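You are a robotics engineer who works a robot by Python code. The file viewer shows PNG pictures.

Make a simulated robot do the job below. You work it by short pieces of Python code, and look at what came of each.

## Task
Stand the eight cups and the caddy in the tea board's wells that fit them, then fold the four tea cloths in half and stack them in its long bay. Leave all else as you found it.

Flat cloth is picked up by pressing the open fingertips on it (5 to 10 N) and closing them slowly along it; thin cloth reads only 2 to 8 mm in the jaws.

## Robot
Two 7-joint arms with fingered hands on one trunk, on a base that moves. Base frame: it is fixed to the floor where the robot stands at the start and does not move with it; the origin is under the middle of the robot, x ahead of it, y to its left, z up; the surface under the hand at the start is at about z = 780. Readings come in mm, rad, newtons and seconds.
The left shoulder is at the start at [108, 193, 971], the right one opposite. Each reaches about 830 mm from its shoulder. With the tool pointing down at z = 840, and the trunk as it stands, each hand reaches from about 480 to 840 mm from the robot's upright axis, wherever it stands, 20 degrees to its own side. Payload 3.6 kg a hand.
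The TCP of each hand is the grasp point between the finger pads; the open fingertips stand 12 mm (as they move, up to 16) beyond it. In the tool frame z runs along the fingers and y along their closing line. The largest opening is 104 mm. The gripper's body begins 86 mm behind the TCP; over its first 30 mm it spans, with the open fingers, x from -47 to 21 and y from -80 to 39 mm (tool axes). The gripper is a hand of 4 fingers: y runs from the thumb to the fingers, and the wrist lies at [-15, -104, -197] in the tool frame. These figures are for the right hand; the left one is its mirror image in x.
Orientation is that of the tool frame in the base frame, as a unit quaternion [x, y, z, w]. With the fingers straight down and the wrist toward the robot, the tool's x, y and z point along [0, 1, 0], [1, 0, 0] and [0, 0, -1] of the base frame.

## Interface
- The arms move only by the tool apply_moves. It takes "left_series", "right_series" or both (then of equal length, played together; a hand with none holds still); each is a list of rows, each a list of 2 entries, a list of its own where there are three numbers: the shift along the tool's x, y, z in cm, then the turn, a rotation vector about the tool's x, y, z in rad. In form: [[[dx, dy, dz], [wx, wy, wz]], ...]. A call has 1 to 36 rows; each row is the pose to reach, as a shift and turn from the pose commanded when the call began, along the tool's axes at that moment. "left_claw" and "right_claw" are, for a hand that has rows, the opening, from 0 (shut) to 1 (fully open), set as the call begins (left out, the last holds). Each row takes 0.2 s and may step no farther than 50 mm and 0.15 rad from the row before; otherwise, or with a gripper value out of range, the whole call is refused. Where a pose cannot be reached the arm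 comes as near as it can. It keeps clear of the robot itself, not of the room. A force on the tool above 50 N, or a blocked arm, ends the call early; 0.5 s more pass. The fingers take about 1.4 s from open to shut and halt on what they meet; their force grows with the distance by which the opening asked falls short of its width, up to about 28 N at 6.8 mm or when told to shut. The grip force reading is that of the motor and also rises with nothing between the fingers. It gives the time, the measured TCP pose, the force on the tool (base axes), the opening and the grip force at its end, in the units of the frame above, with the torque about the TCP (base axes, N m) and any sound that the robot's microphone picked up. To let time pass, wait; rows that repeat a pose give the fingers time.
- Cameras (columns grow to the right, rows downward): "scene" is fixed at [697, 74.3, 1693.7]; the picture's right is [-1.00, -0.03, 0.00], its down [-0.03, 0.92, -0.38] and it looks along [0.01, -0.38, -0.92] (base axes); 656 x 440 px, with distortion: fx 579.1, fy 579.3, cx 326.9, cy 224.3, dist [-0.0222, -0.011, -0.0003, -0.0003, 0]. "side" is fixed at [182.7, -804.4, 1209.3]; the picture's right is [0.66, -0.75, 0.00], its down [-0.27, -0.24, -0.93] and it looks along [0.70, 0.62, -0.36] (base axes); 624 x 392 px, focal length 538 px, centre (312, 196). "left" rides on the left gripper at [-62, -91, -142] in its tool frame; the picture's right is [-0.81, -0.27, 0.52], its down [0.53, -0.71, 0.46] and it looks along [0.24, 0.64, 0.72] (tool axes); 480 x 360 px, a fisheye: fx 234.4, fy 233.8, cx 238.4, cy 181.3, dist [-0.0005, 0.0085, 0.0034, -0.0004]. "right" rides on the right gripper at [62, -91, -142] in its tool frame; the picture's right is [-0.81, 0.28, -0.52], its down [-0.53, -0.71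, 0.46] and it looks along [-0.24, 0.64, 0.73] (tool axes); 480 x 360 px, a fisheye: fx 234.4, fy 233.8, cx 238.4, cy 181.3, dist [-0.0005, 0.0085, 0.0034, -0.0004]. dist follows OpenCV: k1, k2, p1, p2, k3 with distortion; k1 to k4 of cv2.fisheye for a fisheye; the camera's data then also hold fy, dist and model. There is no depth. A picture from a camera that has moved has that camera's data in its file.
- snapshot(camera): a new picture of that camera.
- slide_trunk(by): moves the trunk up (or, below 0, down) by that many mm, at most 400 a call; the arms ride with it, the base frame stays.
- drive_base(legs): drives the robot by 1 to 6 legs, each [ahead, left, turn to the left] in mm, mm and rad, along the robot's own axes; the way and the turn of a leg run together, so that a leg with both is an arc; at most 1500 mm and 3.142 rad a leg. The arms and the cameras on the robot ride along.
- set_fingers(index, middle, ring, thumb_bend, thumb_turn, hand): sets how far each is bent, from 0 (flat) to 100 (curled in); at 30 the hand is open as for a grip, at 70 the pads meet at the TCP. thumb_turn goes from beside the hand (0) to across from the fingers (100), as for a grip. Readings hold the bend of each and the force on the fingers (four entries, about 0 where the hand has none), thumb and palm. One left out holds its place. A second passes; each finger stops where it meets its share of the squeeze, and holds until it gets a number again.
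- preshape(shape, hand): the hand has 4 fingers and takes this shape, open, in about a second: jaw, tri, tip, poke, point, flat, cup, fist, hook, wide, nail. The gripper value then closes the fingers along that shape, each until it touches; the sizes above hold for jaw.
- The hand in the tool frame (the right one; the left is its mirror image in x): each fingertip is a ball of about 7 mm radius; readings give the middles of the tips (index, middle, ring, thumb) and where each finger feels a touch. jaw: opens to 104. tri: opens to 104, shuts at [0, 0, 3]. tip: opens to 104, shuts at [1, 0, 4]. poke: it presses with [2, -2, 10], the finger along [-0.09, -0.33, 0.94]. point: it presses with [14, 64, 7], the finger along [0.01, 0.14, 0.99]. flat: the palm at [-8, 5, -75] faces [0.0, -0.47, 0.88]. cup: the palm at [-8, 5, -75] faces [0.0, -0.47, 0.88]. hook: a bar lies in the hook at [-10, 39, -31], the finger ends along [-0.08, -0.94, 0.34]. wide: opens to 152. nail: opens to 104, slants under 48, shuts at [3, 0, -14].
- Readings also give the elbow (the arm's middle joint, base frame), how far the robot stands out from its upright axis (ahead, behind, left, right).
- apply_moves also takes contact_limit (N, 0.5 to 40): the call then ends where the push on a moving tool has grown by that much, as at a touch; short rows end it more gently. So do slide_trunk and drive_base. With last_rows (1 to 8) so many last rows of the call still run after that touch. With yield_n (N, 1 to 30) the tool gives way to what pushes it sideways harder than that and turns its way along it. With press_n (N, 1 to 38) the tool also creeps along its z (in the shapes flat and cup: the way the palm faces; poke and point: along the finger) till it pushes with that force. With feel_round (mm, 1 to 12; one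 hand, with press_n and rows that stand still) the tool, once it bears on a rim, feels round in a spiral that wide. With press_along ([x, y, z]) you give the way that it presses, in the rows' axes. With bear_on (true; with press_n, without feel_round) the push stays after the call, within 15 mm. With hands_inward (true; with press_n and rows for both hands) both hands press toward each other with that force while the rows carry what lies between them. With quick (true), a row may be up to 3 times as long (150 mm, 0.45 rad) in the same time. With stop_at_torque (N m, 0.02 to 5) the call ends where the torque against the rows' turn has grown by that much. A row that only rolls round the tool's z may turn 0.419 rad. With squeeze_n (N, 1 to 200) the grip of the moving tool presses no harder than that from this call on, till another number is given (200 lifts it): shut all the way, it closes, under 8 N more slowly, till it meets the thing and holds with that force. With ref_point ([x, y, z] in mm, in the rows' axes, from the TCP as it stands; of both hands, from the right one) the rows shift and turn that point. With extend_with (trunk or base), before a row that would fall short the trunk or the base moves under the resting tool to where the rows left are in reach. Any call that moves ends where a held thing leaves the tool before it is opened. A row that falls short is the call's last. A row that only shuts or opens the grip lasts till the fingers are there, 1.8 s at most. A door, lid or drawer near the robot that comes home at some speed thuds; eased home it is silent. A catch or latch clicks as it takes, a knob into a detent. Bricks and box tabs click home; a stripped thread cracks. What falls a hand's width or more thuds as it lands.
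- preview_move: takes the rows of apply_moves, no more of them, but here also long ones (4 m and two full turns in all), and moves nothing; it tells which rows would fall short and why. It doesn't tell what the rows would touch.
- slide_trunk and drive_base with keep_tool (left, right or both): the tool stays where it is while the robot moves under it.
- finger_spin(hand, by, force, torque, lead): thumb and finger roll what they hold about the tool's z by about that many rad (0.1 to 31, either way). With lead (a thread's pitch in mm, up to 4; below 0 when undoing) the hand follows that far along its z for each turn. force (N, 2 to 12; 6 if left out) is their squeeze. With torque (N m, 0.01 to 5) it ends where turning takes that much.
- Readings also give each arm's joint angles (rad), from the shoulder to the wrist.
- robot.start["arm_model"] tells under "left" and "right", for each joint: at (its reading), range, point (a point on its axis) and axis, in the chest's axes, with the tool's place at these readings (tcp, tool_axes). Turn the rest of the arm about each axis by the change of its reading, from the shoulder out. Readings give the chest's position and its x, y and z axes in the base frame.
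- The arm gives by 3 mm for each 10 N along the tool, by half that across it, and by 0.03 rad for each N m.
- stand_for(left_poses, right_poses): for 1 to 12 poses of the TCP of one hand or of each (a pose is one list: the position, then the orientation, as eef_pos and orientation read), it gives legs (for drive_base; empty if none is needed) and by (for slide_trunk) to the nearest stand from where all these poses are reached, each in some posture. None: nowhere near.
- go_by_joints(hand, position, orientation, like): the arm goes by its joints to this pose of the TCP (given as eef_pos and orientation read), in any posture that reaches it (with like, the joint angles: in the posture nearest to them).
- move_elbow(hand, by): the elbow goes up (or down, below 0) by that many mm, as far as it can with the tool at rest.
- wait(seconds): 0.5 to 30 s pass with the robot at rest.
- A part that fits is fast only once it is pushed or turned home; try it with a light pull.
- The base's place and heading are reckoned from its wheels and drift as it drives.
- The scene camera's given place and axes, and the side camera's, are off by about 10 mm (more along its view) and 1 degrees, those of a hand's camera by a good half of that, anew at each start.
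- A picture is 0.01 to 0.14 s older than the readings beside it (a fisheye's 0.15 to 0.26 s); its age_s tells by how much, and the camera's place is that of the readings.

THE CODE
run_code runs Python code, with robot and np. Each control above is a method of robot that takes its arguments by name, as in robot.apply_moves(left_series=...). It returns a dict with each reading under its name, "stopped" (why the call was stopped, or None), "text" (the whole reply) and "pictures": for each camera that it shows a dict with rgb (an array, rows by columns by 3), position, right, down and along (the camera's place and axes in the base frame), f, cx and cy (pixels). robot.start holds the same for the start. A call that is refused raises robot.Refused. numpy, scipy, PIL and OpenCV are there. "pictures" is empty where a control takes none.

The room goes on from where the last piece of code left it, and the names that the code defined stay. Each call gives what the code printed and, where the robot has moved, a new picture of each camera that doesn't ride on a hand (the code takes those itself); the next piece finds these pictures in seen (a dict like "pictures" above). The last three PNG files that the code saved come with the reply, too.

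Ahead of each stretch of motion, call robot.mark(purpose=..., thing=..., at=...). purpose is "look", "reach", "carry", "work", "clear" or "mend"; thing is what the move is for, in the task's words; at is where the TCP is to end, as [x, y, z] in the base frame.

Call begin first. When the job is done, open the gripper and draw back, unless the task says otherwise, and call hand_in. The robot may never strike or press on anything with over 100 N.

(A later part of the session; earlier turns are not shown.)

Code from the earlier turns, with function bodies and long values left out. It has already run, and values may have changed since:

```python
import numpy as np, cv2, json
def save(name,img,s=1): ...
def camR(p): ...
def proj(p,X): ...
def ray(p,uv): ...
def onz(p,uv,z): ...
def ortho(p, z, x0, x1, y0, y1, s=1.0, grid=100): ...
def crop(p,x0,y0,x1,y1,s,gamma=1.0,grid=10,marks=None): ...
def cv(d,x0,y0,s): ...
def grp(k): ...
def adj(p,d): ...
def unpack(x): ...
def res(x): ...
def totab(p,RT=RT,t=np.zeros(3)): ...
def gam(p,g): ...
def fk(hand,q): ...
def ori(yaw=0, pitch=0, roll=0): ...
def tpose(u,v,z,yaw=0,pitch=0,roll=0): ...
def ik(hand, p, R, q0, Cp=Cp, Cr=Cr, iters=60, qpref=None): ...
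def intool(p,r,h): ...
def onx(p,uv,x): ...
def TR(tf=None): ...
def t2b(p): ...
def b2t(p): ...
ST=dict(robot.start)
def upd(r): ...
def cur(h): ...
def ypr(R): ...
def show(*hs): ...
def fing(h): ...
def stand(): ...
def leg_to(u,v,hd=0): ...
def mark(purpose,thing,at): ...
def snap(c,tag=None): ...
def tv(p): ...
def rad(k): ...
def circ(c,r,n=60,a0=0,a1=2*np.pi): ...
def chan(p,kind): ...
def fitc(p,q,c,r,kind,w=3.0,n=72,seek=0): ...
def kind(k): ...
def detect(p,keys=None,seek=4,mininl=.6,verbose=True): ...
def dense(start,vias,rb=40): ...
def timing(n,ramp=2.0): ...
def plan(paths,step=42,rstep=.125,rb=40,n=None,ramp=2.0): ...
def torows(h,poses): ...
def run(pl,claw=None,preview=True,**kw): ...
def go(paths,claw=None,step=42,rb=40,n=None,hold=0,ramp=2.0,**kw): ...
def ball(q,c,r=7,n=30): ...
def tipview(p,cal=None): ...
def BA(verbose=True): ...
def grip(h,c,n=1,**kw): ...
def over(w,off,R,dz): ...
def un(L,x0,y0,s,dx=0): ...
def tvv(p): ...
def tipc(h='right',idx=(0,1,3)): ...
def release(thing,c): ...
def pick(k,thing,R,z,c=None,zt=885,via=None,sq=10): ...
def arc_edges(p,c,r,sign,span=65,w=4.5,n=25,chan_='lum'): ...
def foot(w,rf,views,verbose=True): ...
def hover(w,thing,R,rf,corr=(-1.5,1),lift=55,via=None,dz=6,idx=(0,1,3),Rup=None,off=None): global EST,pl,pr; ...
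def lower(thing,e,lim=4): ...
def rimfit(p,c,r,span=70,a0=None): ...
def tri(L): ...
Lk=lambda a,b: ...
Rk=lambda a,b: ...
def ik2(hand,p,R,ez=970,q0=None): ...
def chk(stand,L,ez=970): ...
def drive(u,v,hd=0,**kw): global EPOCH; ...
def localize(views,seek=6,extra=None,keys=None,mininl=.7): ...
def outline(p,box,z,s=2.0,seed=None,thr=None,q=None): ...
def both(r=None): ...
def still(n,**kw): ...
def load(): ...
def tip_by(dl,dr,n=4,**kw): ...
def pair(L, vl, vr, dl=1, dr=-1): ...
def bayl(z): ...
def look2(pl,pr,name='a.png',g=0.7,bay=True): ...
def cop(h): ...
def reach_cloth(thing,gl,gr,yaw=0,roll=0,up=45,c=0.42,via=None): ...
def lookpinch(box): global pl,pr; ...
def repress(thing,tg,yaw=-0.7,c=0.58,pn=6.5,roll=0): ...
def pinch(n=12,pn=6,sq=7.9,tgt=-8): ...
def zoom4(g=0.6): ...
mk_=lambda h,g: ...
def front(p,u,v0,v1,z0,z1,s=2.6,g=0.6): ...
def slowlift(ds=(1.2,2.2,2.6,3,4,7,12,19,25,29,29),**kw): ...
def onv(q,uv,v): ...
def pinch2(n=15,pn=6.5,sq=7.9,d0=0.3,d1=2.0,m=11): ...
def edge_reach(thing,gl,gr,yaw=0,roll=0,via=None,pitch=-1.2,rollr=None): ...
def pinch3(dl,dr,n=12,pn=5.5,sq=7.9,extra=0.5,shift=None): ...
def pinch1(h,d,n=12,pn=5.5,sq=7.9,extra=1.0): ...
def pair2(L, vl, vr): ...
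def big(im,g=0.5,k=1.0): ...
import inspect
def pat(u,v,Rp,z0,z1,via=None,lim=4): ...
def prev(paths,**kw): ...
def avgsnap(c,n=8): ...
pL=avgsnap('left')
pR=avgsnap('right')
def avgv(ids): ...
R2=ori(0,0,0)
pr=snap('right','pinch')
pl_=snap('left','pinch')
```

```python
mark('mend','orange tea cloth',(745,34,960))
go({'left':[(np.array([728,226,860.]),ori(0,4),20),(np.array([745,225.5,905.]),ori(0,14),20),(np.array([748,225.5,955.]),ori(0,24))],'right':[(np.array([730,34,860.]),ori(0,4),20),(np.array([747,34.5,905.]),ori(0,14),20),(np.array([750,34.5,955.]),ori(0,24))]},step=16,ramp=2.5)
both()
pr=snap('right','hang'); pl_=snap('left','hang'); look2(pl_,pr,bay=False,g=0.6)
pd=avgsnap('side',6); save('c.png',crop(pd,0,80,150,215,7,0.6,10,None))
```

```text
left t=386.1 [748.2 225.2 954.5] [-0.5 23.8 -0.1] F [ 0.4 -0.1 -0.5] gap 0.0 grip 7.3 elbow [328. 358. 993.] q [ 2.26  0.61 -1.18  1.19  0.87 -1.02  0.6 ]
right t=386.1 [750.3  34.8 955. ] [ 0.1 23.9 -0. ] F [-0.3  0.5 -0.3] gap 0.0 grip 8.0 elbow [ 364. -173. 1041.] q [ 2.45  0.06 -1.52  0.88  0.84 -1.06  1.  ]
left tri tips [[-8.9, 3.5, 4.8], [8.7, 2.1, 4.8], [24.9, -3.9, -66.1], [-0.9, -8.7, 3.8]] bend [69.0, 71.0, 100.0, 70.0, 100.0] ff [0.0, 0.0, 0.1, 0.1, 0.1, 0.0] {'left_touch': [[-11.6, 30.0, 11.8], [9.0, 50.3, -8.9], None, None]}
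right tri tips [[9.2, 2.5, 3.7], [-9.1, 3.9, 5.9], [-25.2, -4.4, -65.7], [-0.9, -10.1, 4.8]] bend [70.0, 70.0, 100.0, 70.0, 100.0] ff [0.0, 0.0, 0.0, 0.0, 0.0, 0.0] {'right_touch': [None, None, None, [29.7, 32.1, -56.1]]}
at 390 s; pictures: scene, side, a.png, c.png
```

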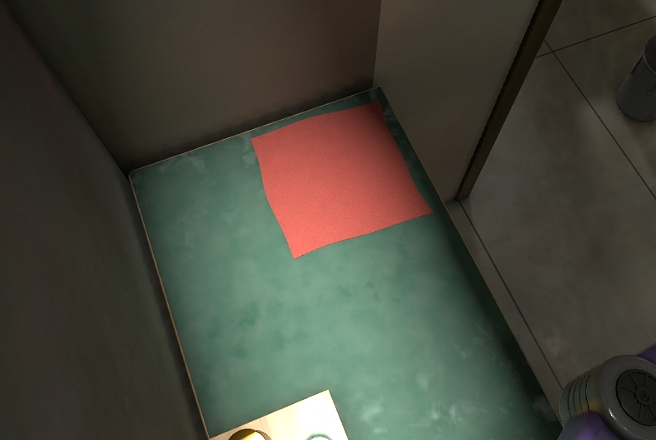

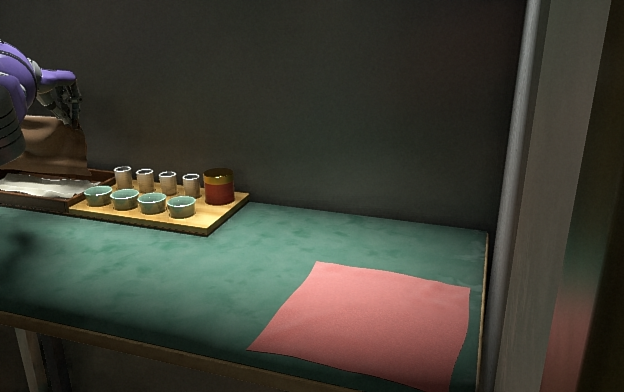

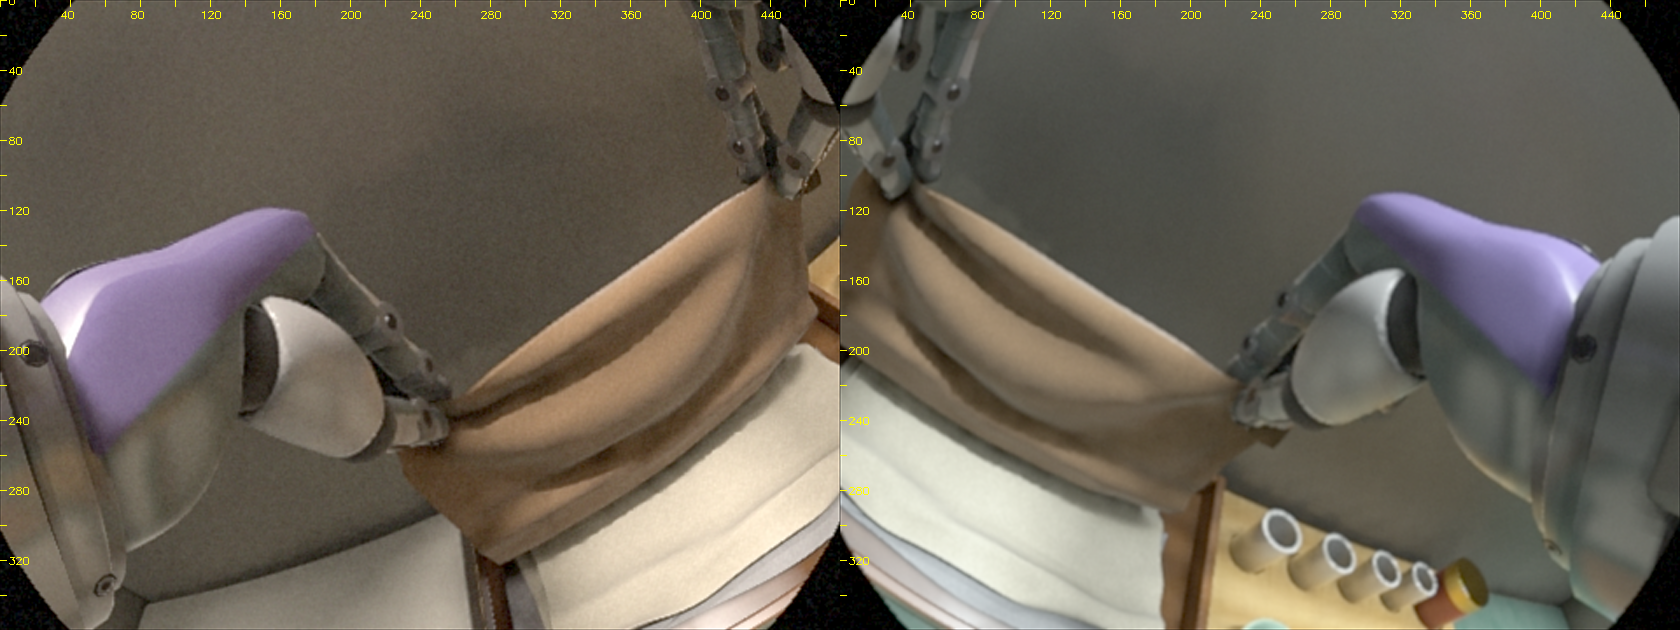

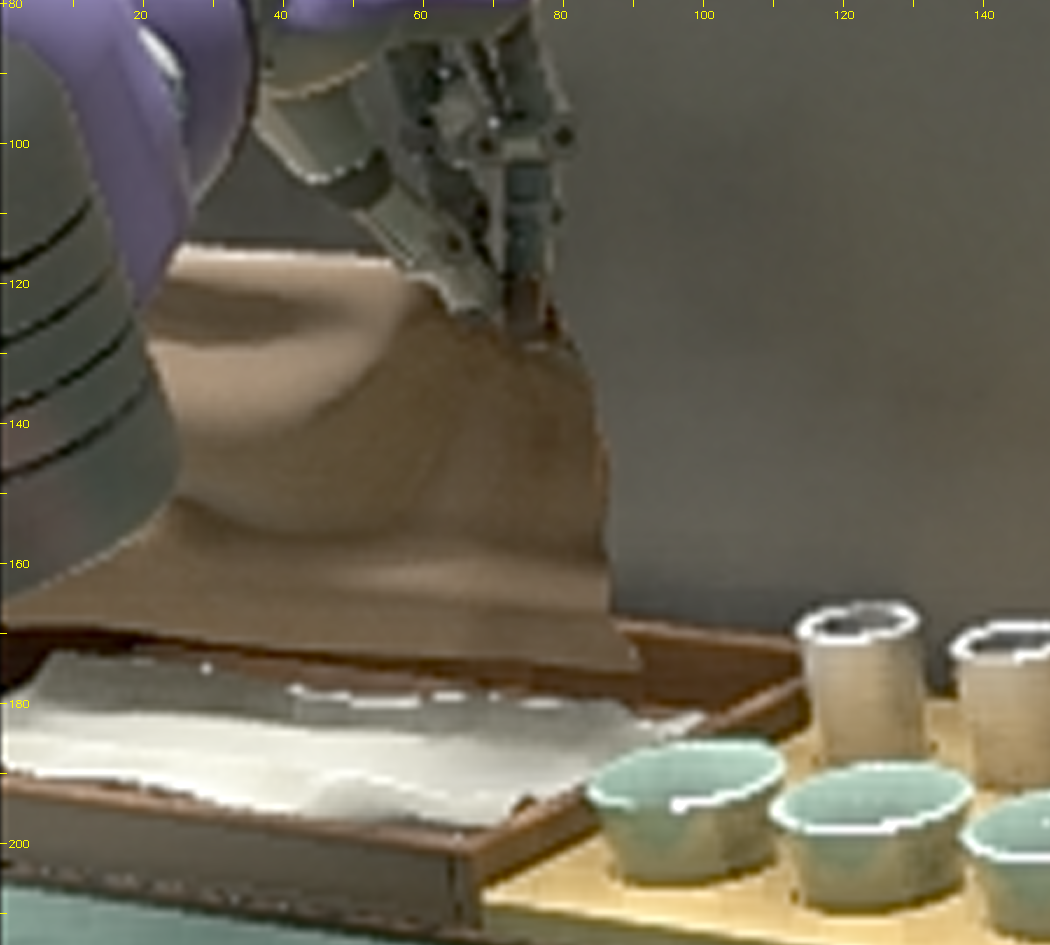

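```python
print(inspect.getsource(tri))
print('right corner',tri([tv(pl_),tv(pr),tvv(pd)],[(466,178),(197,291),(91,175)]) )
print('right corner hands',tri([tv(pl_),tv(pr)],[(466,178),(197,291)]) )
print('left corner',onv(tv(pl_),np.array([284,321.]),252))
save('a.png',np.hstack([ortho(gam(tv(p),.8),795,630,850,-40,290,2.5,50) for p in (pl_,pr)]))
save('b.png',np.hstack([front(p,755,-30,290,780,980) for p in (pl_,pr)]))
save('c.png',np.hstack([crop(pl_,400,70,480,200,6,0.5,10,None),crop(pr,170,200,290,330,6,0.5,10,None),crop(pd,60,110,125,175,12,0.45,10,None)]))
```

```text
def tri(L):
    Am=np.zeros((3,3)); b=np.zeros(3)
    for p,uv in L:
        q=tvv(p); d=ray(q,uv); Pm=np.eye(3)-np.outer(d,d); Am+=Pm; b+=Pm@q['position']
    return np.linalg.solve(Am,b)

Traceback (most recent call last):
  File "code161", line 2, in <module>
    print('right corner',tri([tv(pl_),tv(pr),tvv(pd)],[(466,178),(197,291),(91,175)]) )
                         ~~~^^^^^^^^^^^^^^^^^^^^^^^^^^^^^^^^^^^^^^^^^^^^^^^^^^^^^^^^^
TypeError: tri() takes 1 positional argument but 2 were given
at 390 s; pictures: none, as the robot has not moved
```

```python
print('right corner',tri([(pl_,(466,178)),(pr,(197,291)),(pd,(91,175))]) )
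print('right corner hands',tri([(pl_,(466,178)),(pr,(197,291))]) )
print('left corner',onv(tv(pl_),np.array([284,321.]),252))
save('a.png',np.hstack([ortho(gam(tv(p),.8),795,630,850,-40,290,2.5,50) for p in (pl_,pr)]))
save('b.png',np.hstack([front(p,755,-30,290,780,980) for p in (pl_,pr)]))
save('c.png',np.hstack([crop(pl_,400,70,480,200,6,0.5,10,None),crop(pr,170,200,290,330,6,0.5,10,None),crop(pd,60,110,125,175,12,0.45,10,None)]))
```

```text
right corner [764.53321465   4.06919176 827.42487645]
right corner hands [763.16375168   5.57791798 833.82150668]
left corner [730.68069681 252.         841.55780562]
at 390 s; pictures: a.png, b.png, c.png
```

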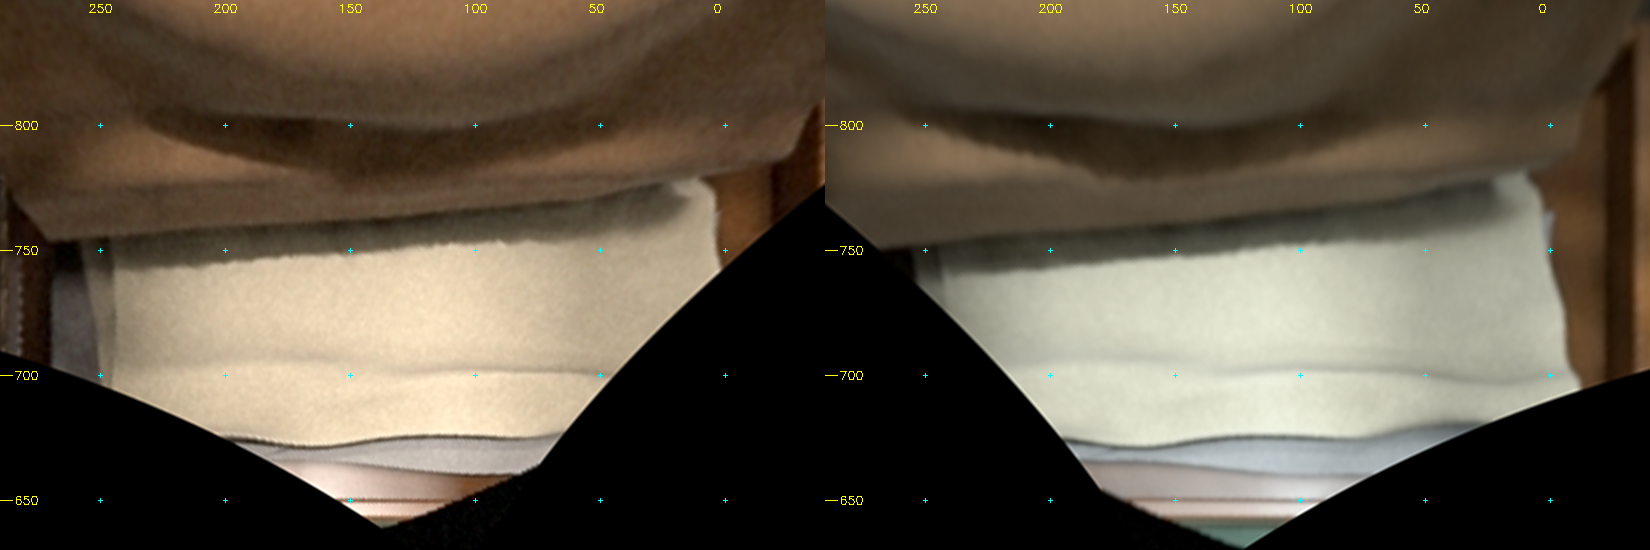

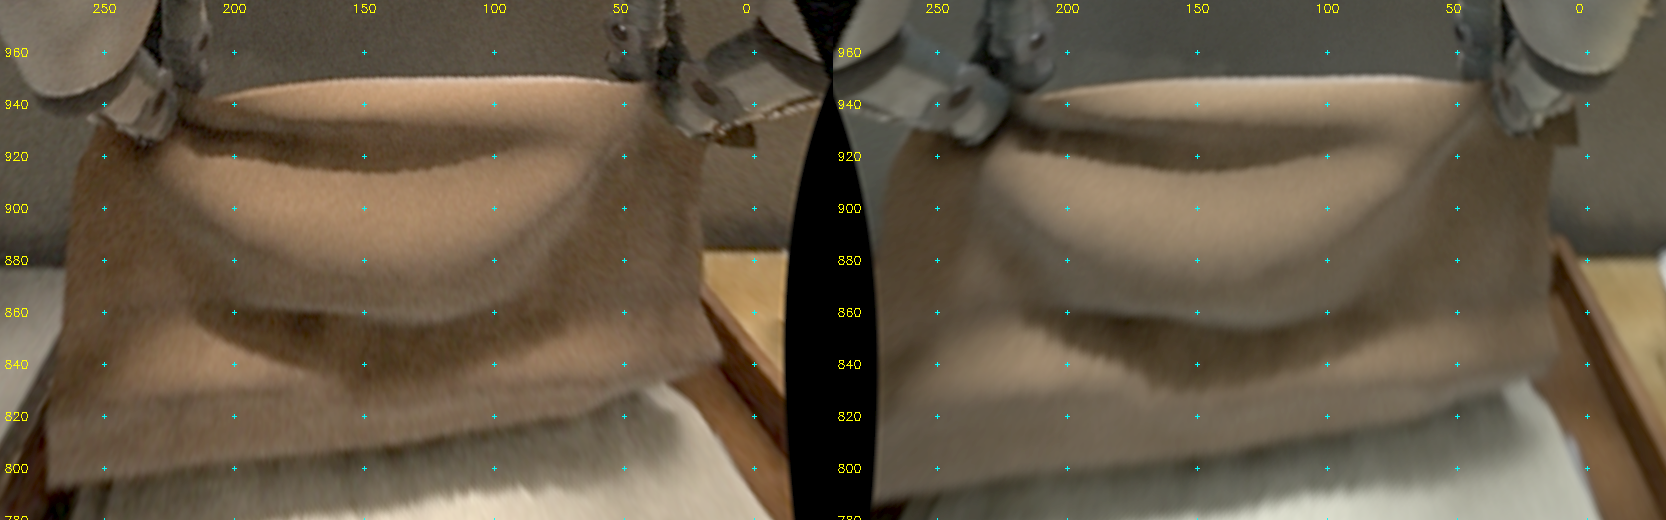

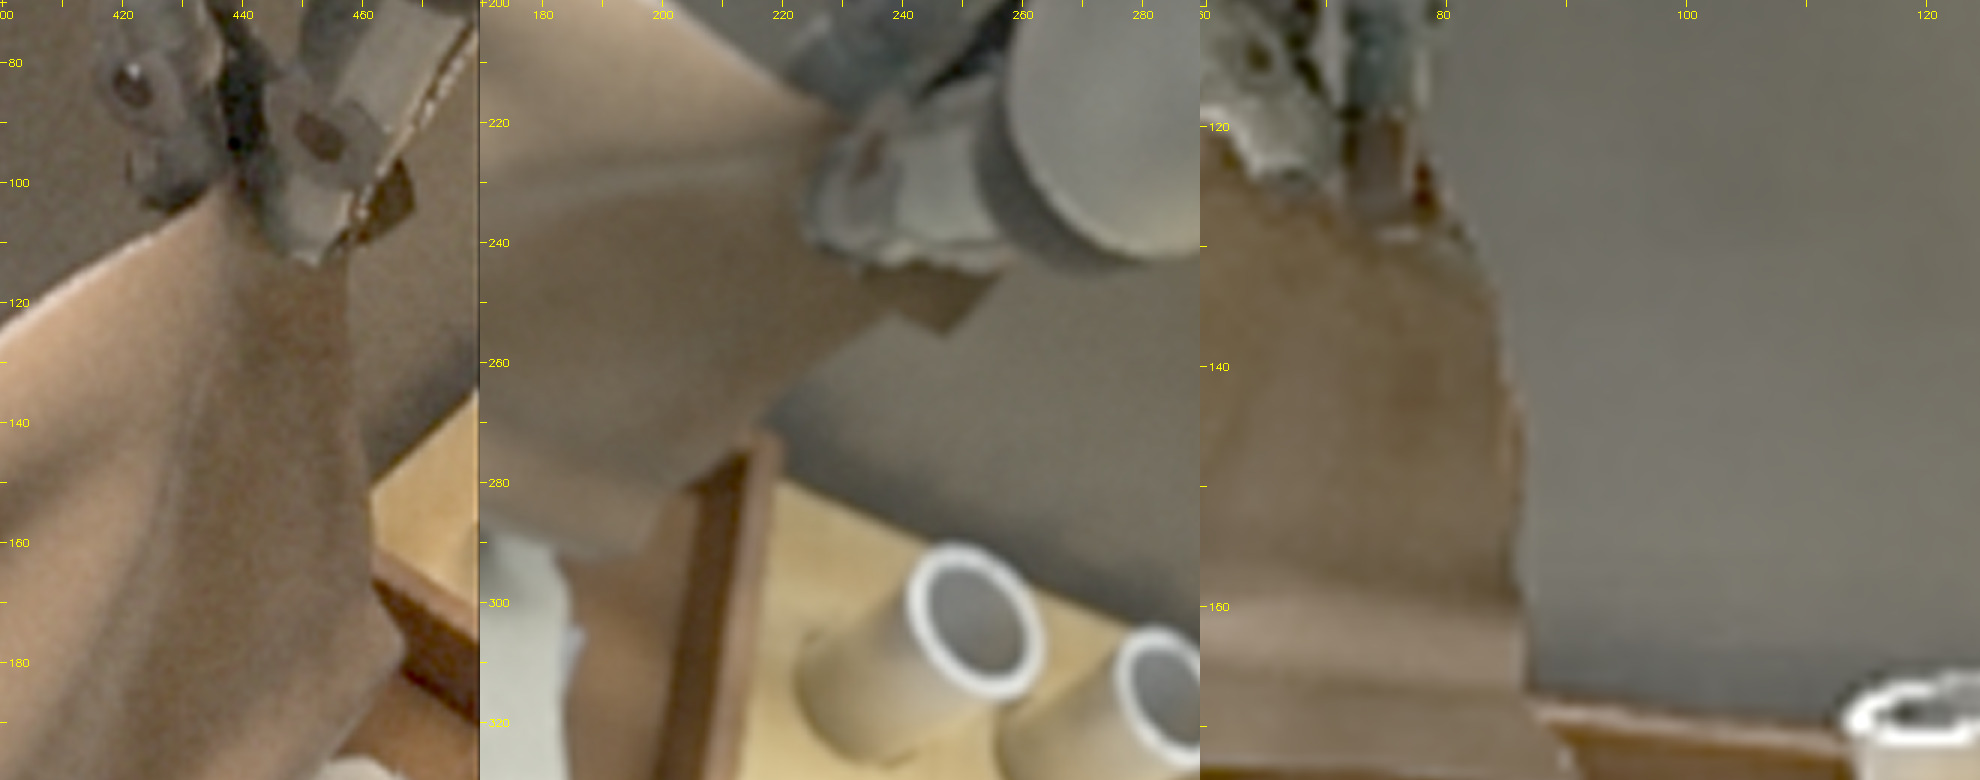

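```python
mark('mend','orange tea cloth',(728,34,845))
go(pair2([(802,792,948,953,34,25),(805,794,912,919,35,10),(789,781,894,898,32,15),(748,744,859,861,25,20),(729,728,844,845,20)],225.5,34.5),step=16,ramp=2.5)
both()
pr=snap('right','lay'); pl_=snap('left','lay'); look2(pl_,pr,bay=False,g=0.7)
save('b.png',np.hstack([ortho(gam(tv(p),.8),795,630,850,-40,290,2.5,50) for p in (pl_,pr)]))
pd=avgsnap('side',6); save('c.png',crop(pd,0,110,150,215,7,0.6,10,None))
```

```text
left t=393.5 [729.7 226.1 843.9] [ 0.2 19.9 -0.1] F [ 0.2 -0.4  0. ] gap 0.0 grip 8.3 elbow [314. 377. 943.] q [ 2.08  0.68 -1.22  1.33  0.76 -0.96  0.75]
right t=393.5 [727.8  34.4 845.5] [ 0.1 20.1  0. ] F [ 0.   0.3 -0.2] gap 0.0 grip 8.1 elbow [ 371. -197.  992.] q [ 2.3   0.14 -1.59  1.09  0.72 -1.06  1.19]
left tri tips [[-8.9, 3.5, 4.8], [8.7, 2.1, 4.8], [24.9, -3.9, -66.1], [-0.9, -8.7, 3.8]] bend [69.0, 71.0, 100.0, 70.0, 100.0] ff [0.0, 0.1, 0.0, 0.0, 0.0, 0.0] {'left_touch': [[-11.6, 30.0, 11.8], [9.0, 50.3, -8.9], None, None]}
right tri tips [[9.2, 2.5, 3.7], [-8.6, 4.3, 5.1], [-25.2, -4.4, -65.7], [-0.1, -10.2, 3.3]] bend [70.0, 70.0, 100.0, 70.0, 100.0] ff [0.0, 0.0, 0.0, 0.0, 0.0, 0.0] {'right_touch': [None, None, None, [29.7, 32.1, -56.1]]}
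at 394 s; pictures: scene, side, a.png, b.png, c.png
```

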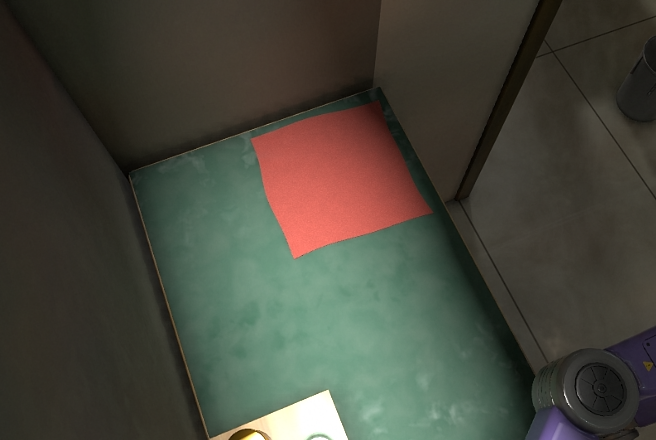

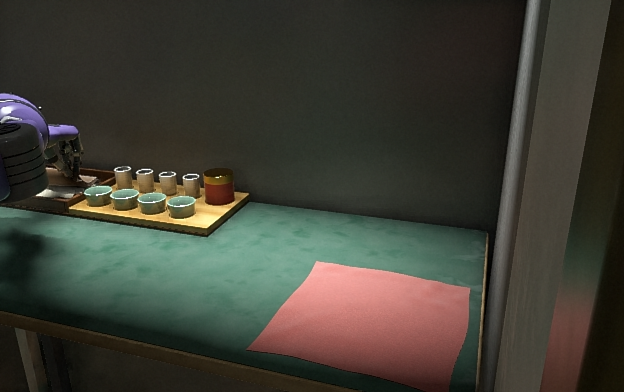

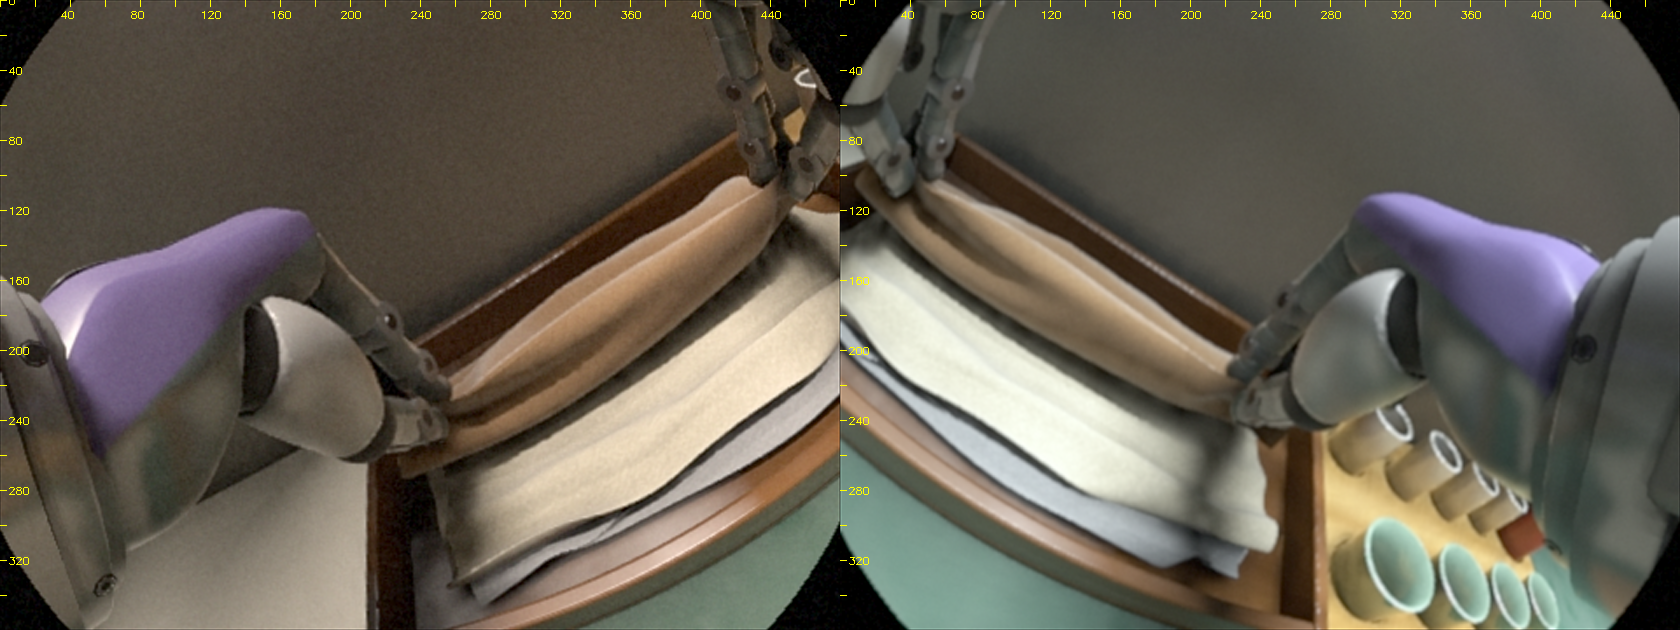

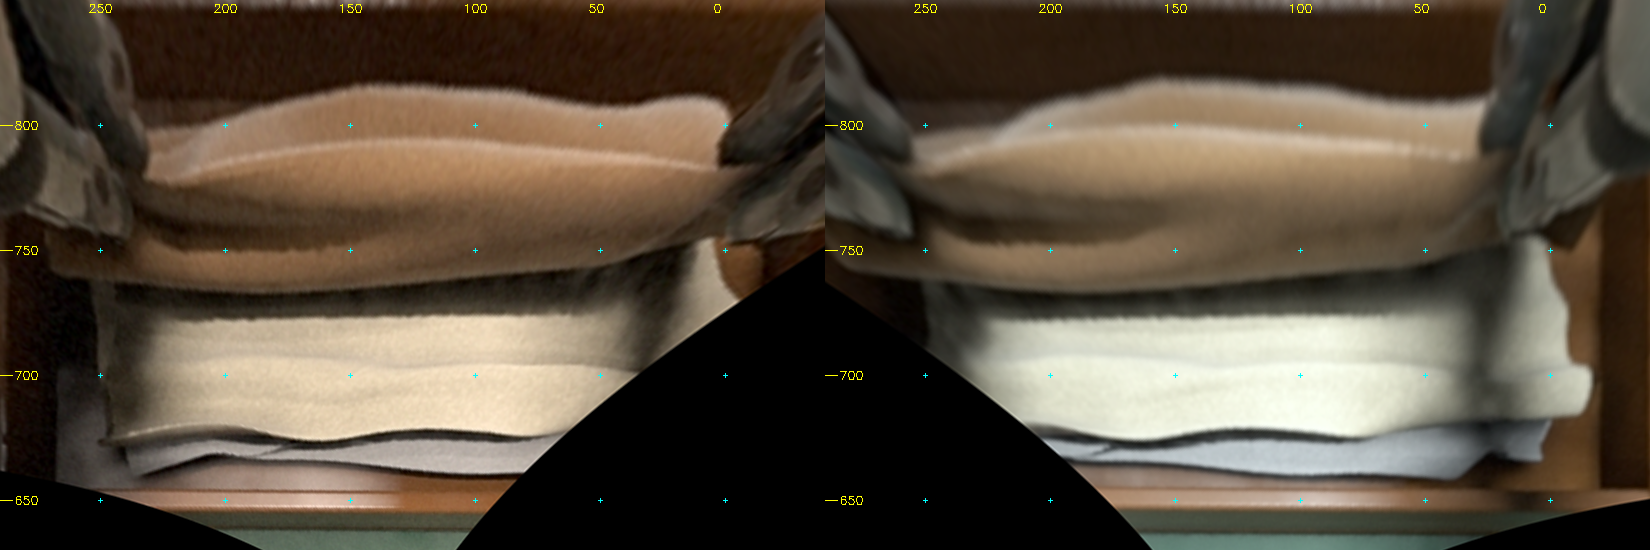

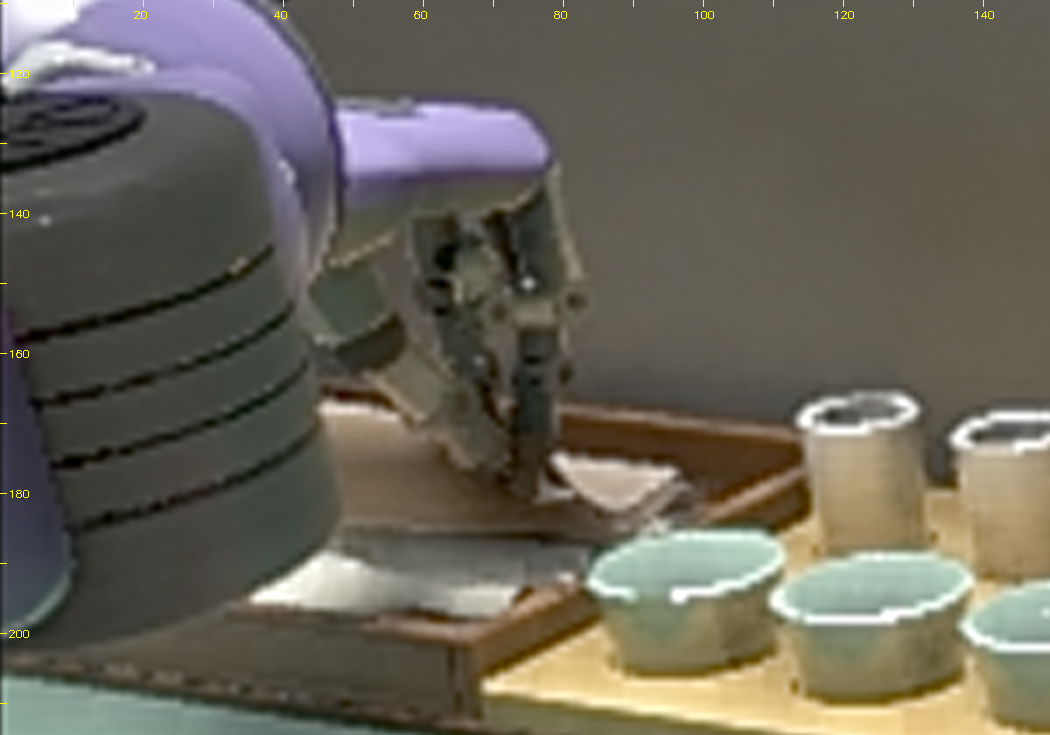

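```python
mark('mend','orange tea cloth',(684,34,822))
go(pair2([(705,704,830,831,16,15),(684,684,822,822,13)],225.5,34.5),step=10,ramp=2)
both()
pr=snap('right','lay'); pl_=snap('left','lay'); look2(pl_,pr,bay=False,g=0.7)
save('b.png',np.hstack([ortho(gam(tv(p),.8),797,630,850,-40,290,2.5,50) for p in (pl_,pr)]))
pd=avgsnap('side',6); save('c.png',crop(pd,20,140,130,215,10,0.6,10,None))
```

```text
left t=395.6 [683.8 224.9 822.3] [ 0.3 13.5 -0.1] F [ 0.  -0.4 -0.3] gap 0.0 grip 8.0 elbow [299. 398. 942.] q [ 2.07  0.77 -1.25  1.49  0.83 -1.08  0.8 ]
right t=395.6 [684.5  34.1 821.6] [-0.2 12.8 -0.3] F [ 0.   0.1 -0.2] gap 0.0 grip 7.5 elbow [ 369. -216.  991.] q [ 2.3   0.2  -1.6   1.24  0.82 -1.17  1.23]
left tri tips [[-8.9, 3.5, 4.8], [8.7, 2.1, 4.8], [24.9, -3.9, -66.1], [-0.9, -8.7, 3.8]] bend [69.0, 71.0, 100.0, 70.0, 100.0] ff [0.0, 0.0, 0.0, 0.0, 0.0, 0.1] {'left_touch': [[-11.6, 30.0, 11.8], [9.0, 50.3, -8.9], None, None]}
right tri tips [[9.2, 2.5, 3.7], [-8.6, 4.3, 5.1], [-25.2, -4.4, -65.7], [-0.1, -10.2, 3.3]] bend [70.0, 70.0, 100.0, 70.0, 100.0] ff [0.0, 0.0, 0.1, 0.1, 0.0, 0.0] {'right_touch': [None, None, None, [29.7, 32.1, -56.1]]}
at 396 s; pictures: scene, side, a.png, b.png, c.png
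```

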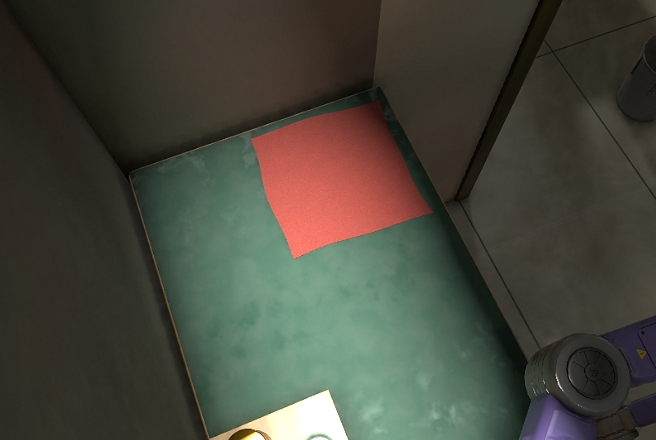

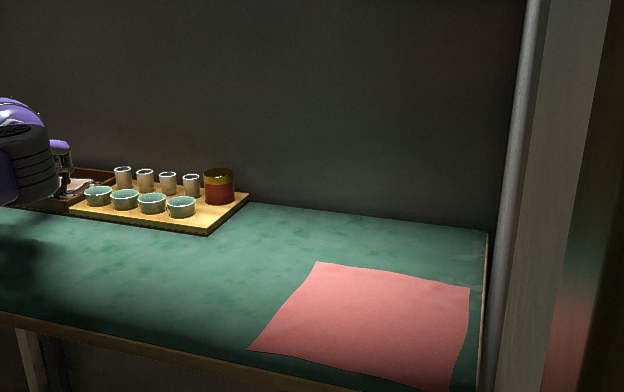

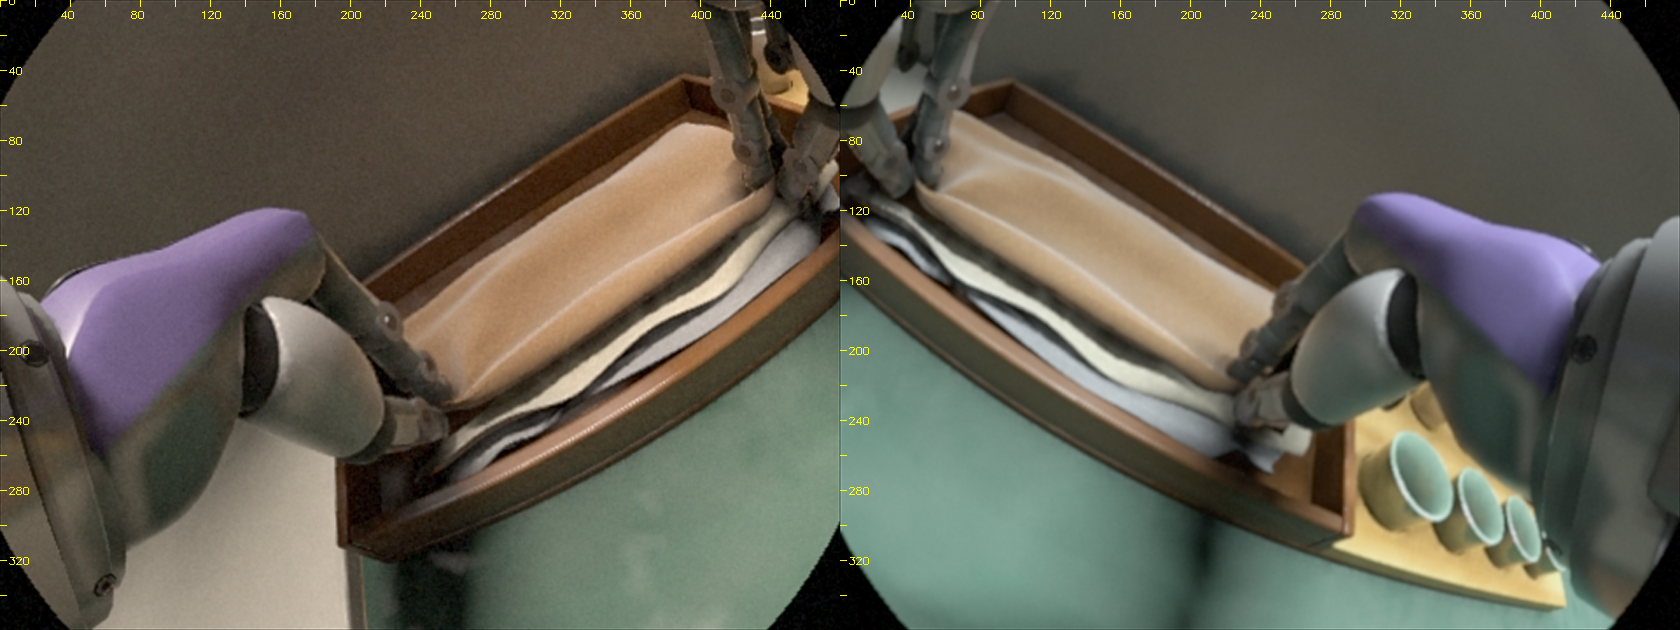

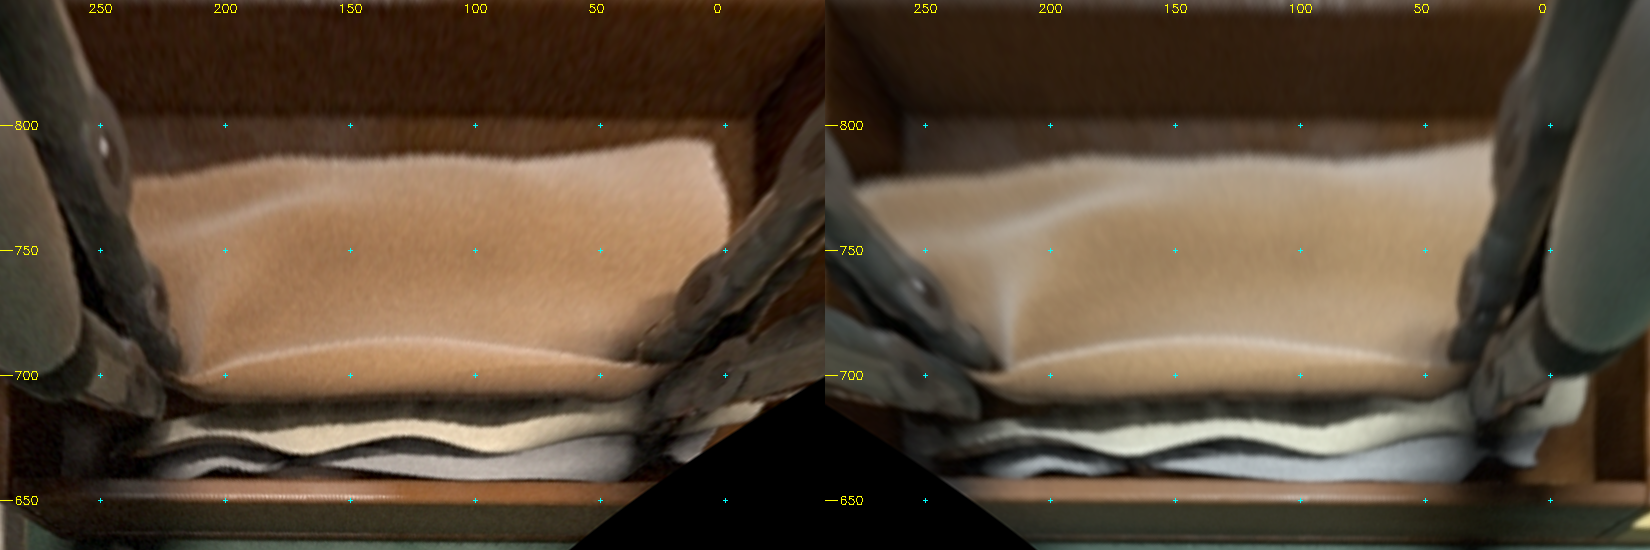

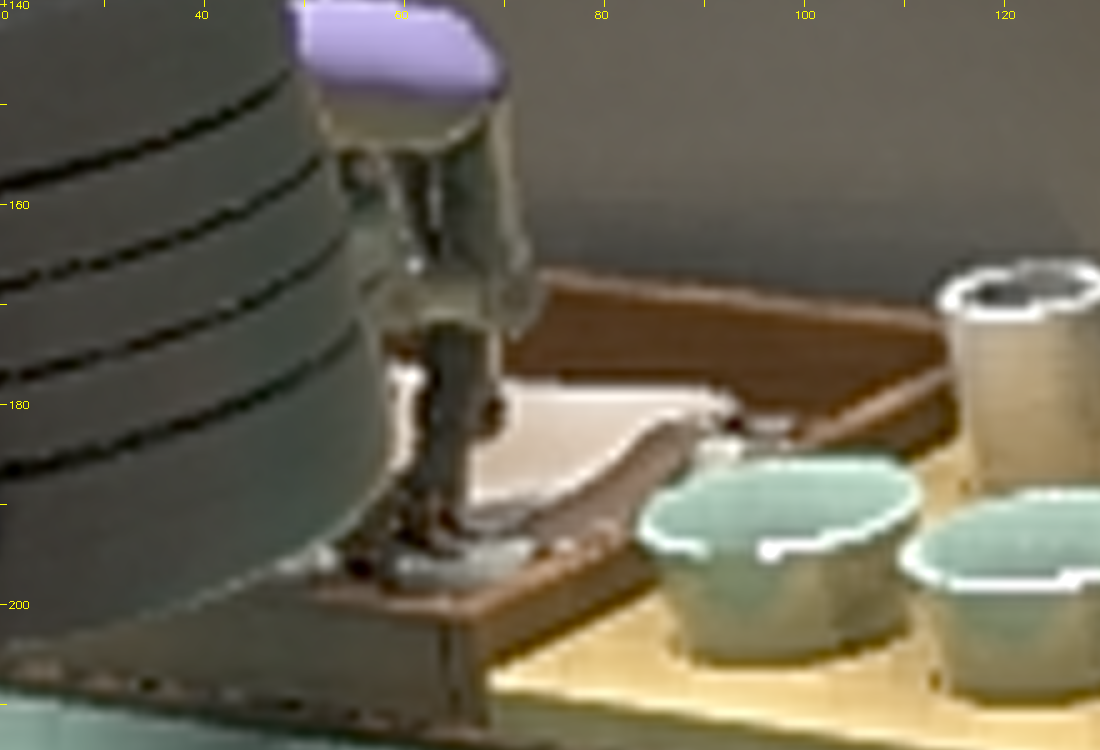

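```python
mark('mend','orange tea cloth',(682,34,814))
go(pair2([(682,682,814,814,7)],225.5,34.5),step=6,ramp=1)
mark('clear','orange tea cloth',(690,20,905))
still(3,left_claw=.2,right_claw=.2)
go({'left':[(np.array([684,225.5,850.]),ori(0,8),25),(np.array([690,215,925.]),ori(0,8))],'right':[(np.array([684,34.5,850.]),ori(0,8),25),(np.array([690,20,925.]),ori(0,8))]},step=22,ramp=2.5)
both()
pr=snap('right','bay'); pl_=snap('left','bay'); look2(pl_,pr,bay=False,g=0.7)
save('b.png',np.hstack([ortho(gam(tv(p),.8),799,630,850,-40,290,2.5,50) for p in (pl_,pr)]))
pd=avgsnap('side',6); save('c.png',crop(pd,20,140,130,215,10,0.6,10,None))
```

```text
left t=400.1 [689.9 214.9 925.5] [-0.1  7.6 -0.1] F [0.6 0.1 0.1] gap 21.0 grip 0.1 elbow [ 325.  362. 1002.] q [ 2.28  0.62 -1.2   1.25  1.04 -1.3   0.59]
right t=400.1 [689.4  21.  924.8] [0.1 8.  0.3] F [-0.4 -0.1 -0.1] gap 21.6 grip 0.1 elbow [ 363. -198. 1046.] q [ 2.44  0.14 -1.48  1.03  1.06 -1.28  0.94]
left tri tips [[-9.0, 18.0, 4.1], [8.1, 17.8, 3.8], [24.9, -7.0, -56.0], [0.3, -18.0, 2.8]] bend [62.0, 62.0, 95.0, 62.0, 100.0] ff [0.1, 0.0, 0.0, 0.0, 0.0, 0.0] {'left_touch': [[-11.6, 30.0, 11.8], [9.0, 50.3, -8.9], None, None]}
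right tri tips [[8.9, 18.2, 4.0], [-8.9, 18.4, 3.0], [-25.3, -6.0, -55.6], [0.1, -19.1, 3.4]] bend [62.0, 62.0, 95.0, 62.0, 100.0] ff [0.0, 0.0, 0.0, 0.1, 0.1, 0.0] {'right_touch': [None, None, None, [29.7, 32.1, -56.1]]}
at 400 s; pictures: scene, side, a.png, b.png, c.png
```

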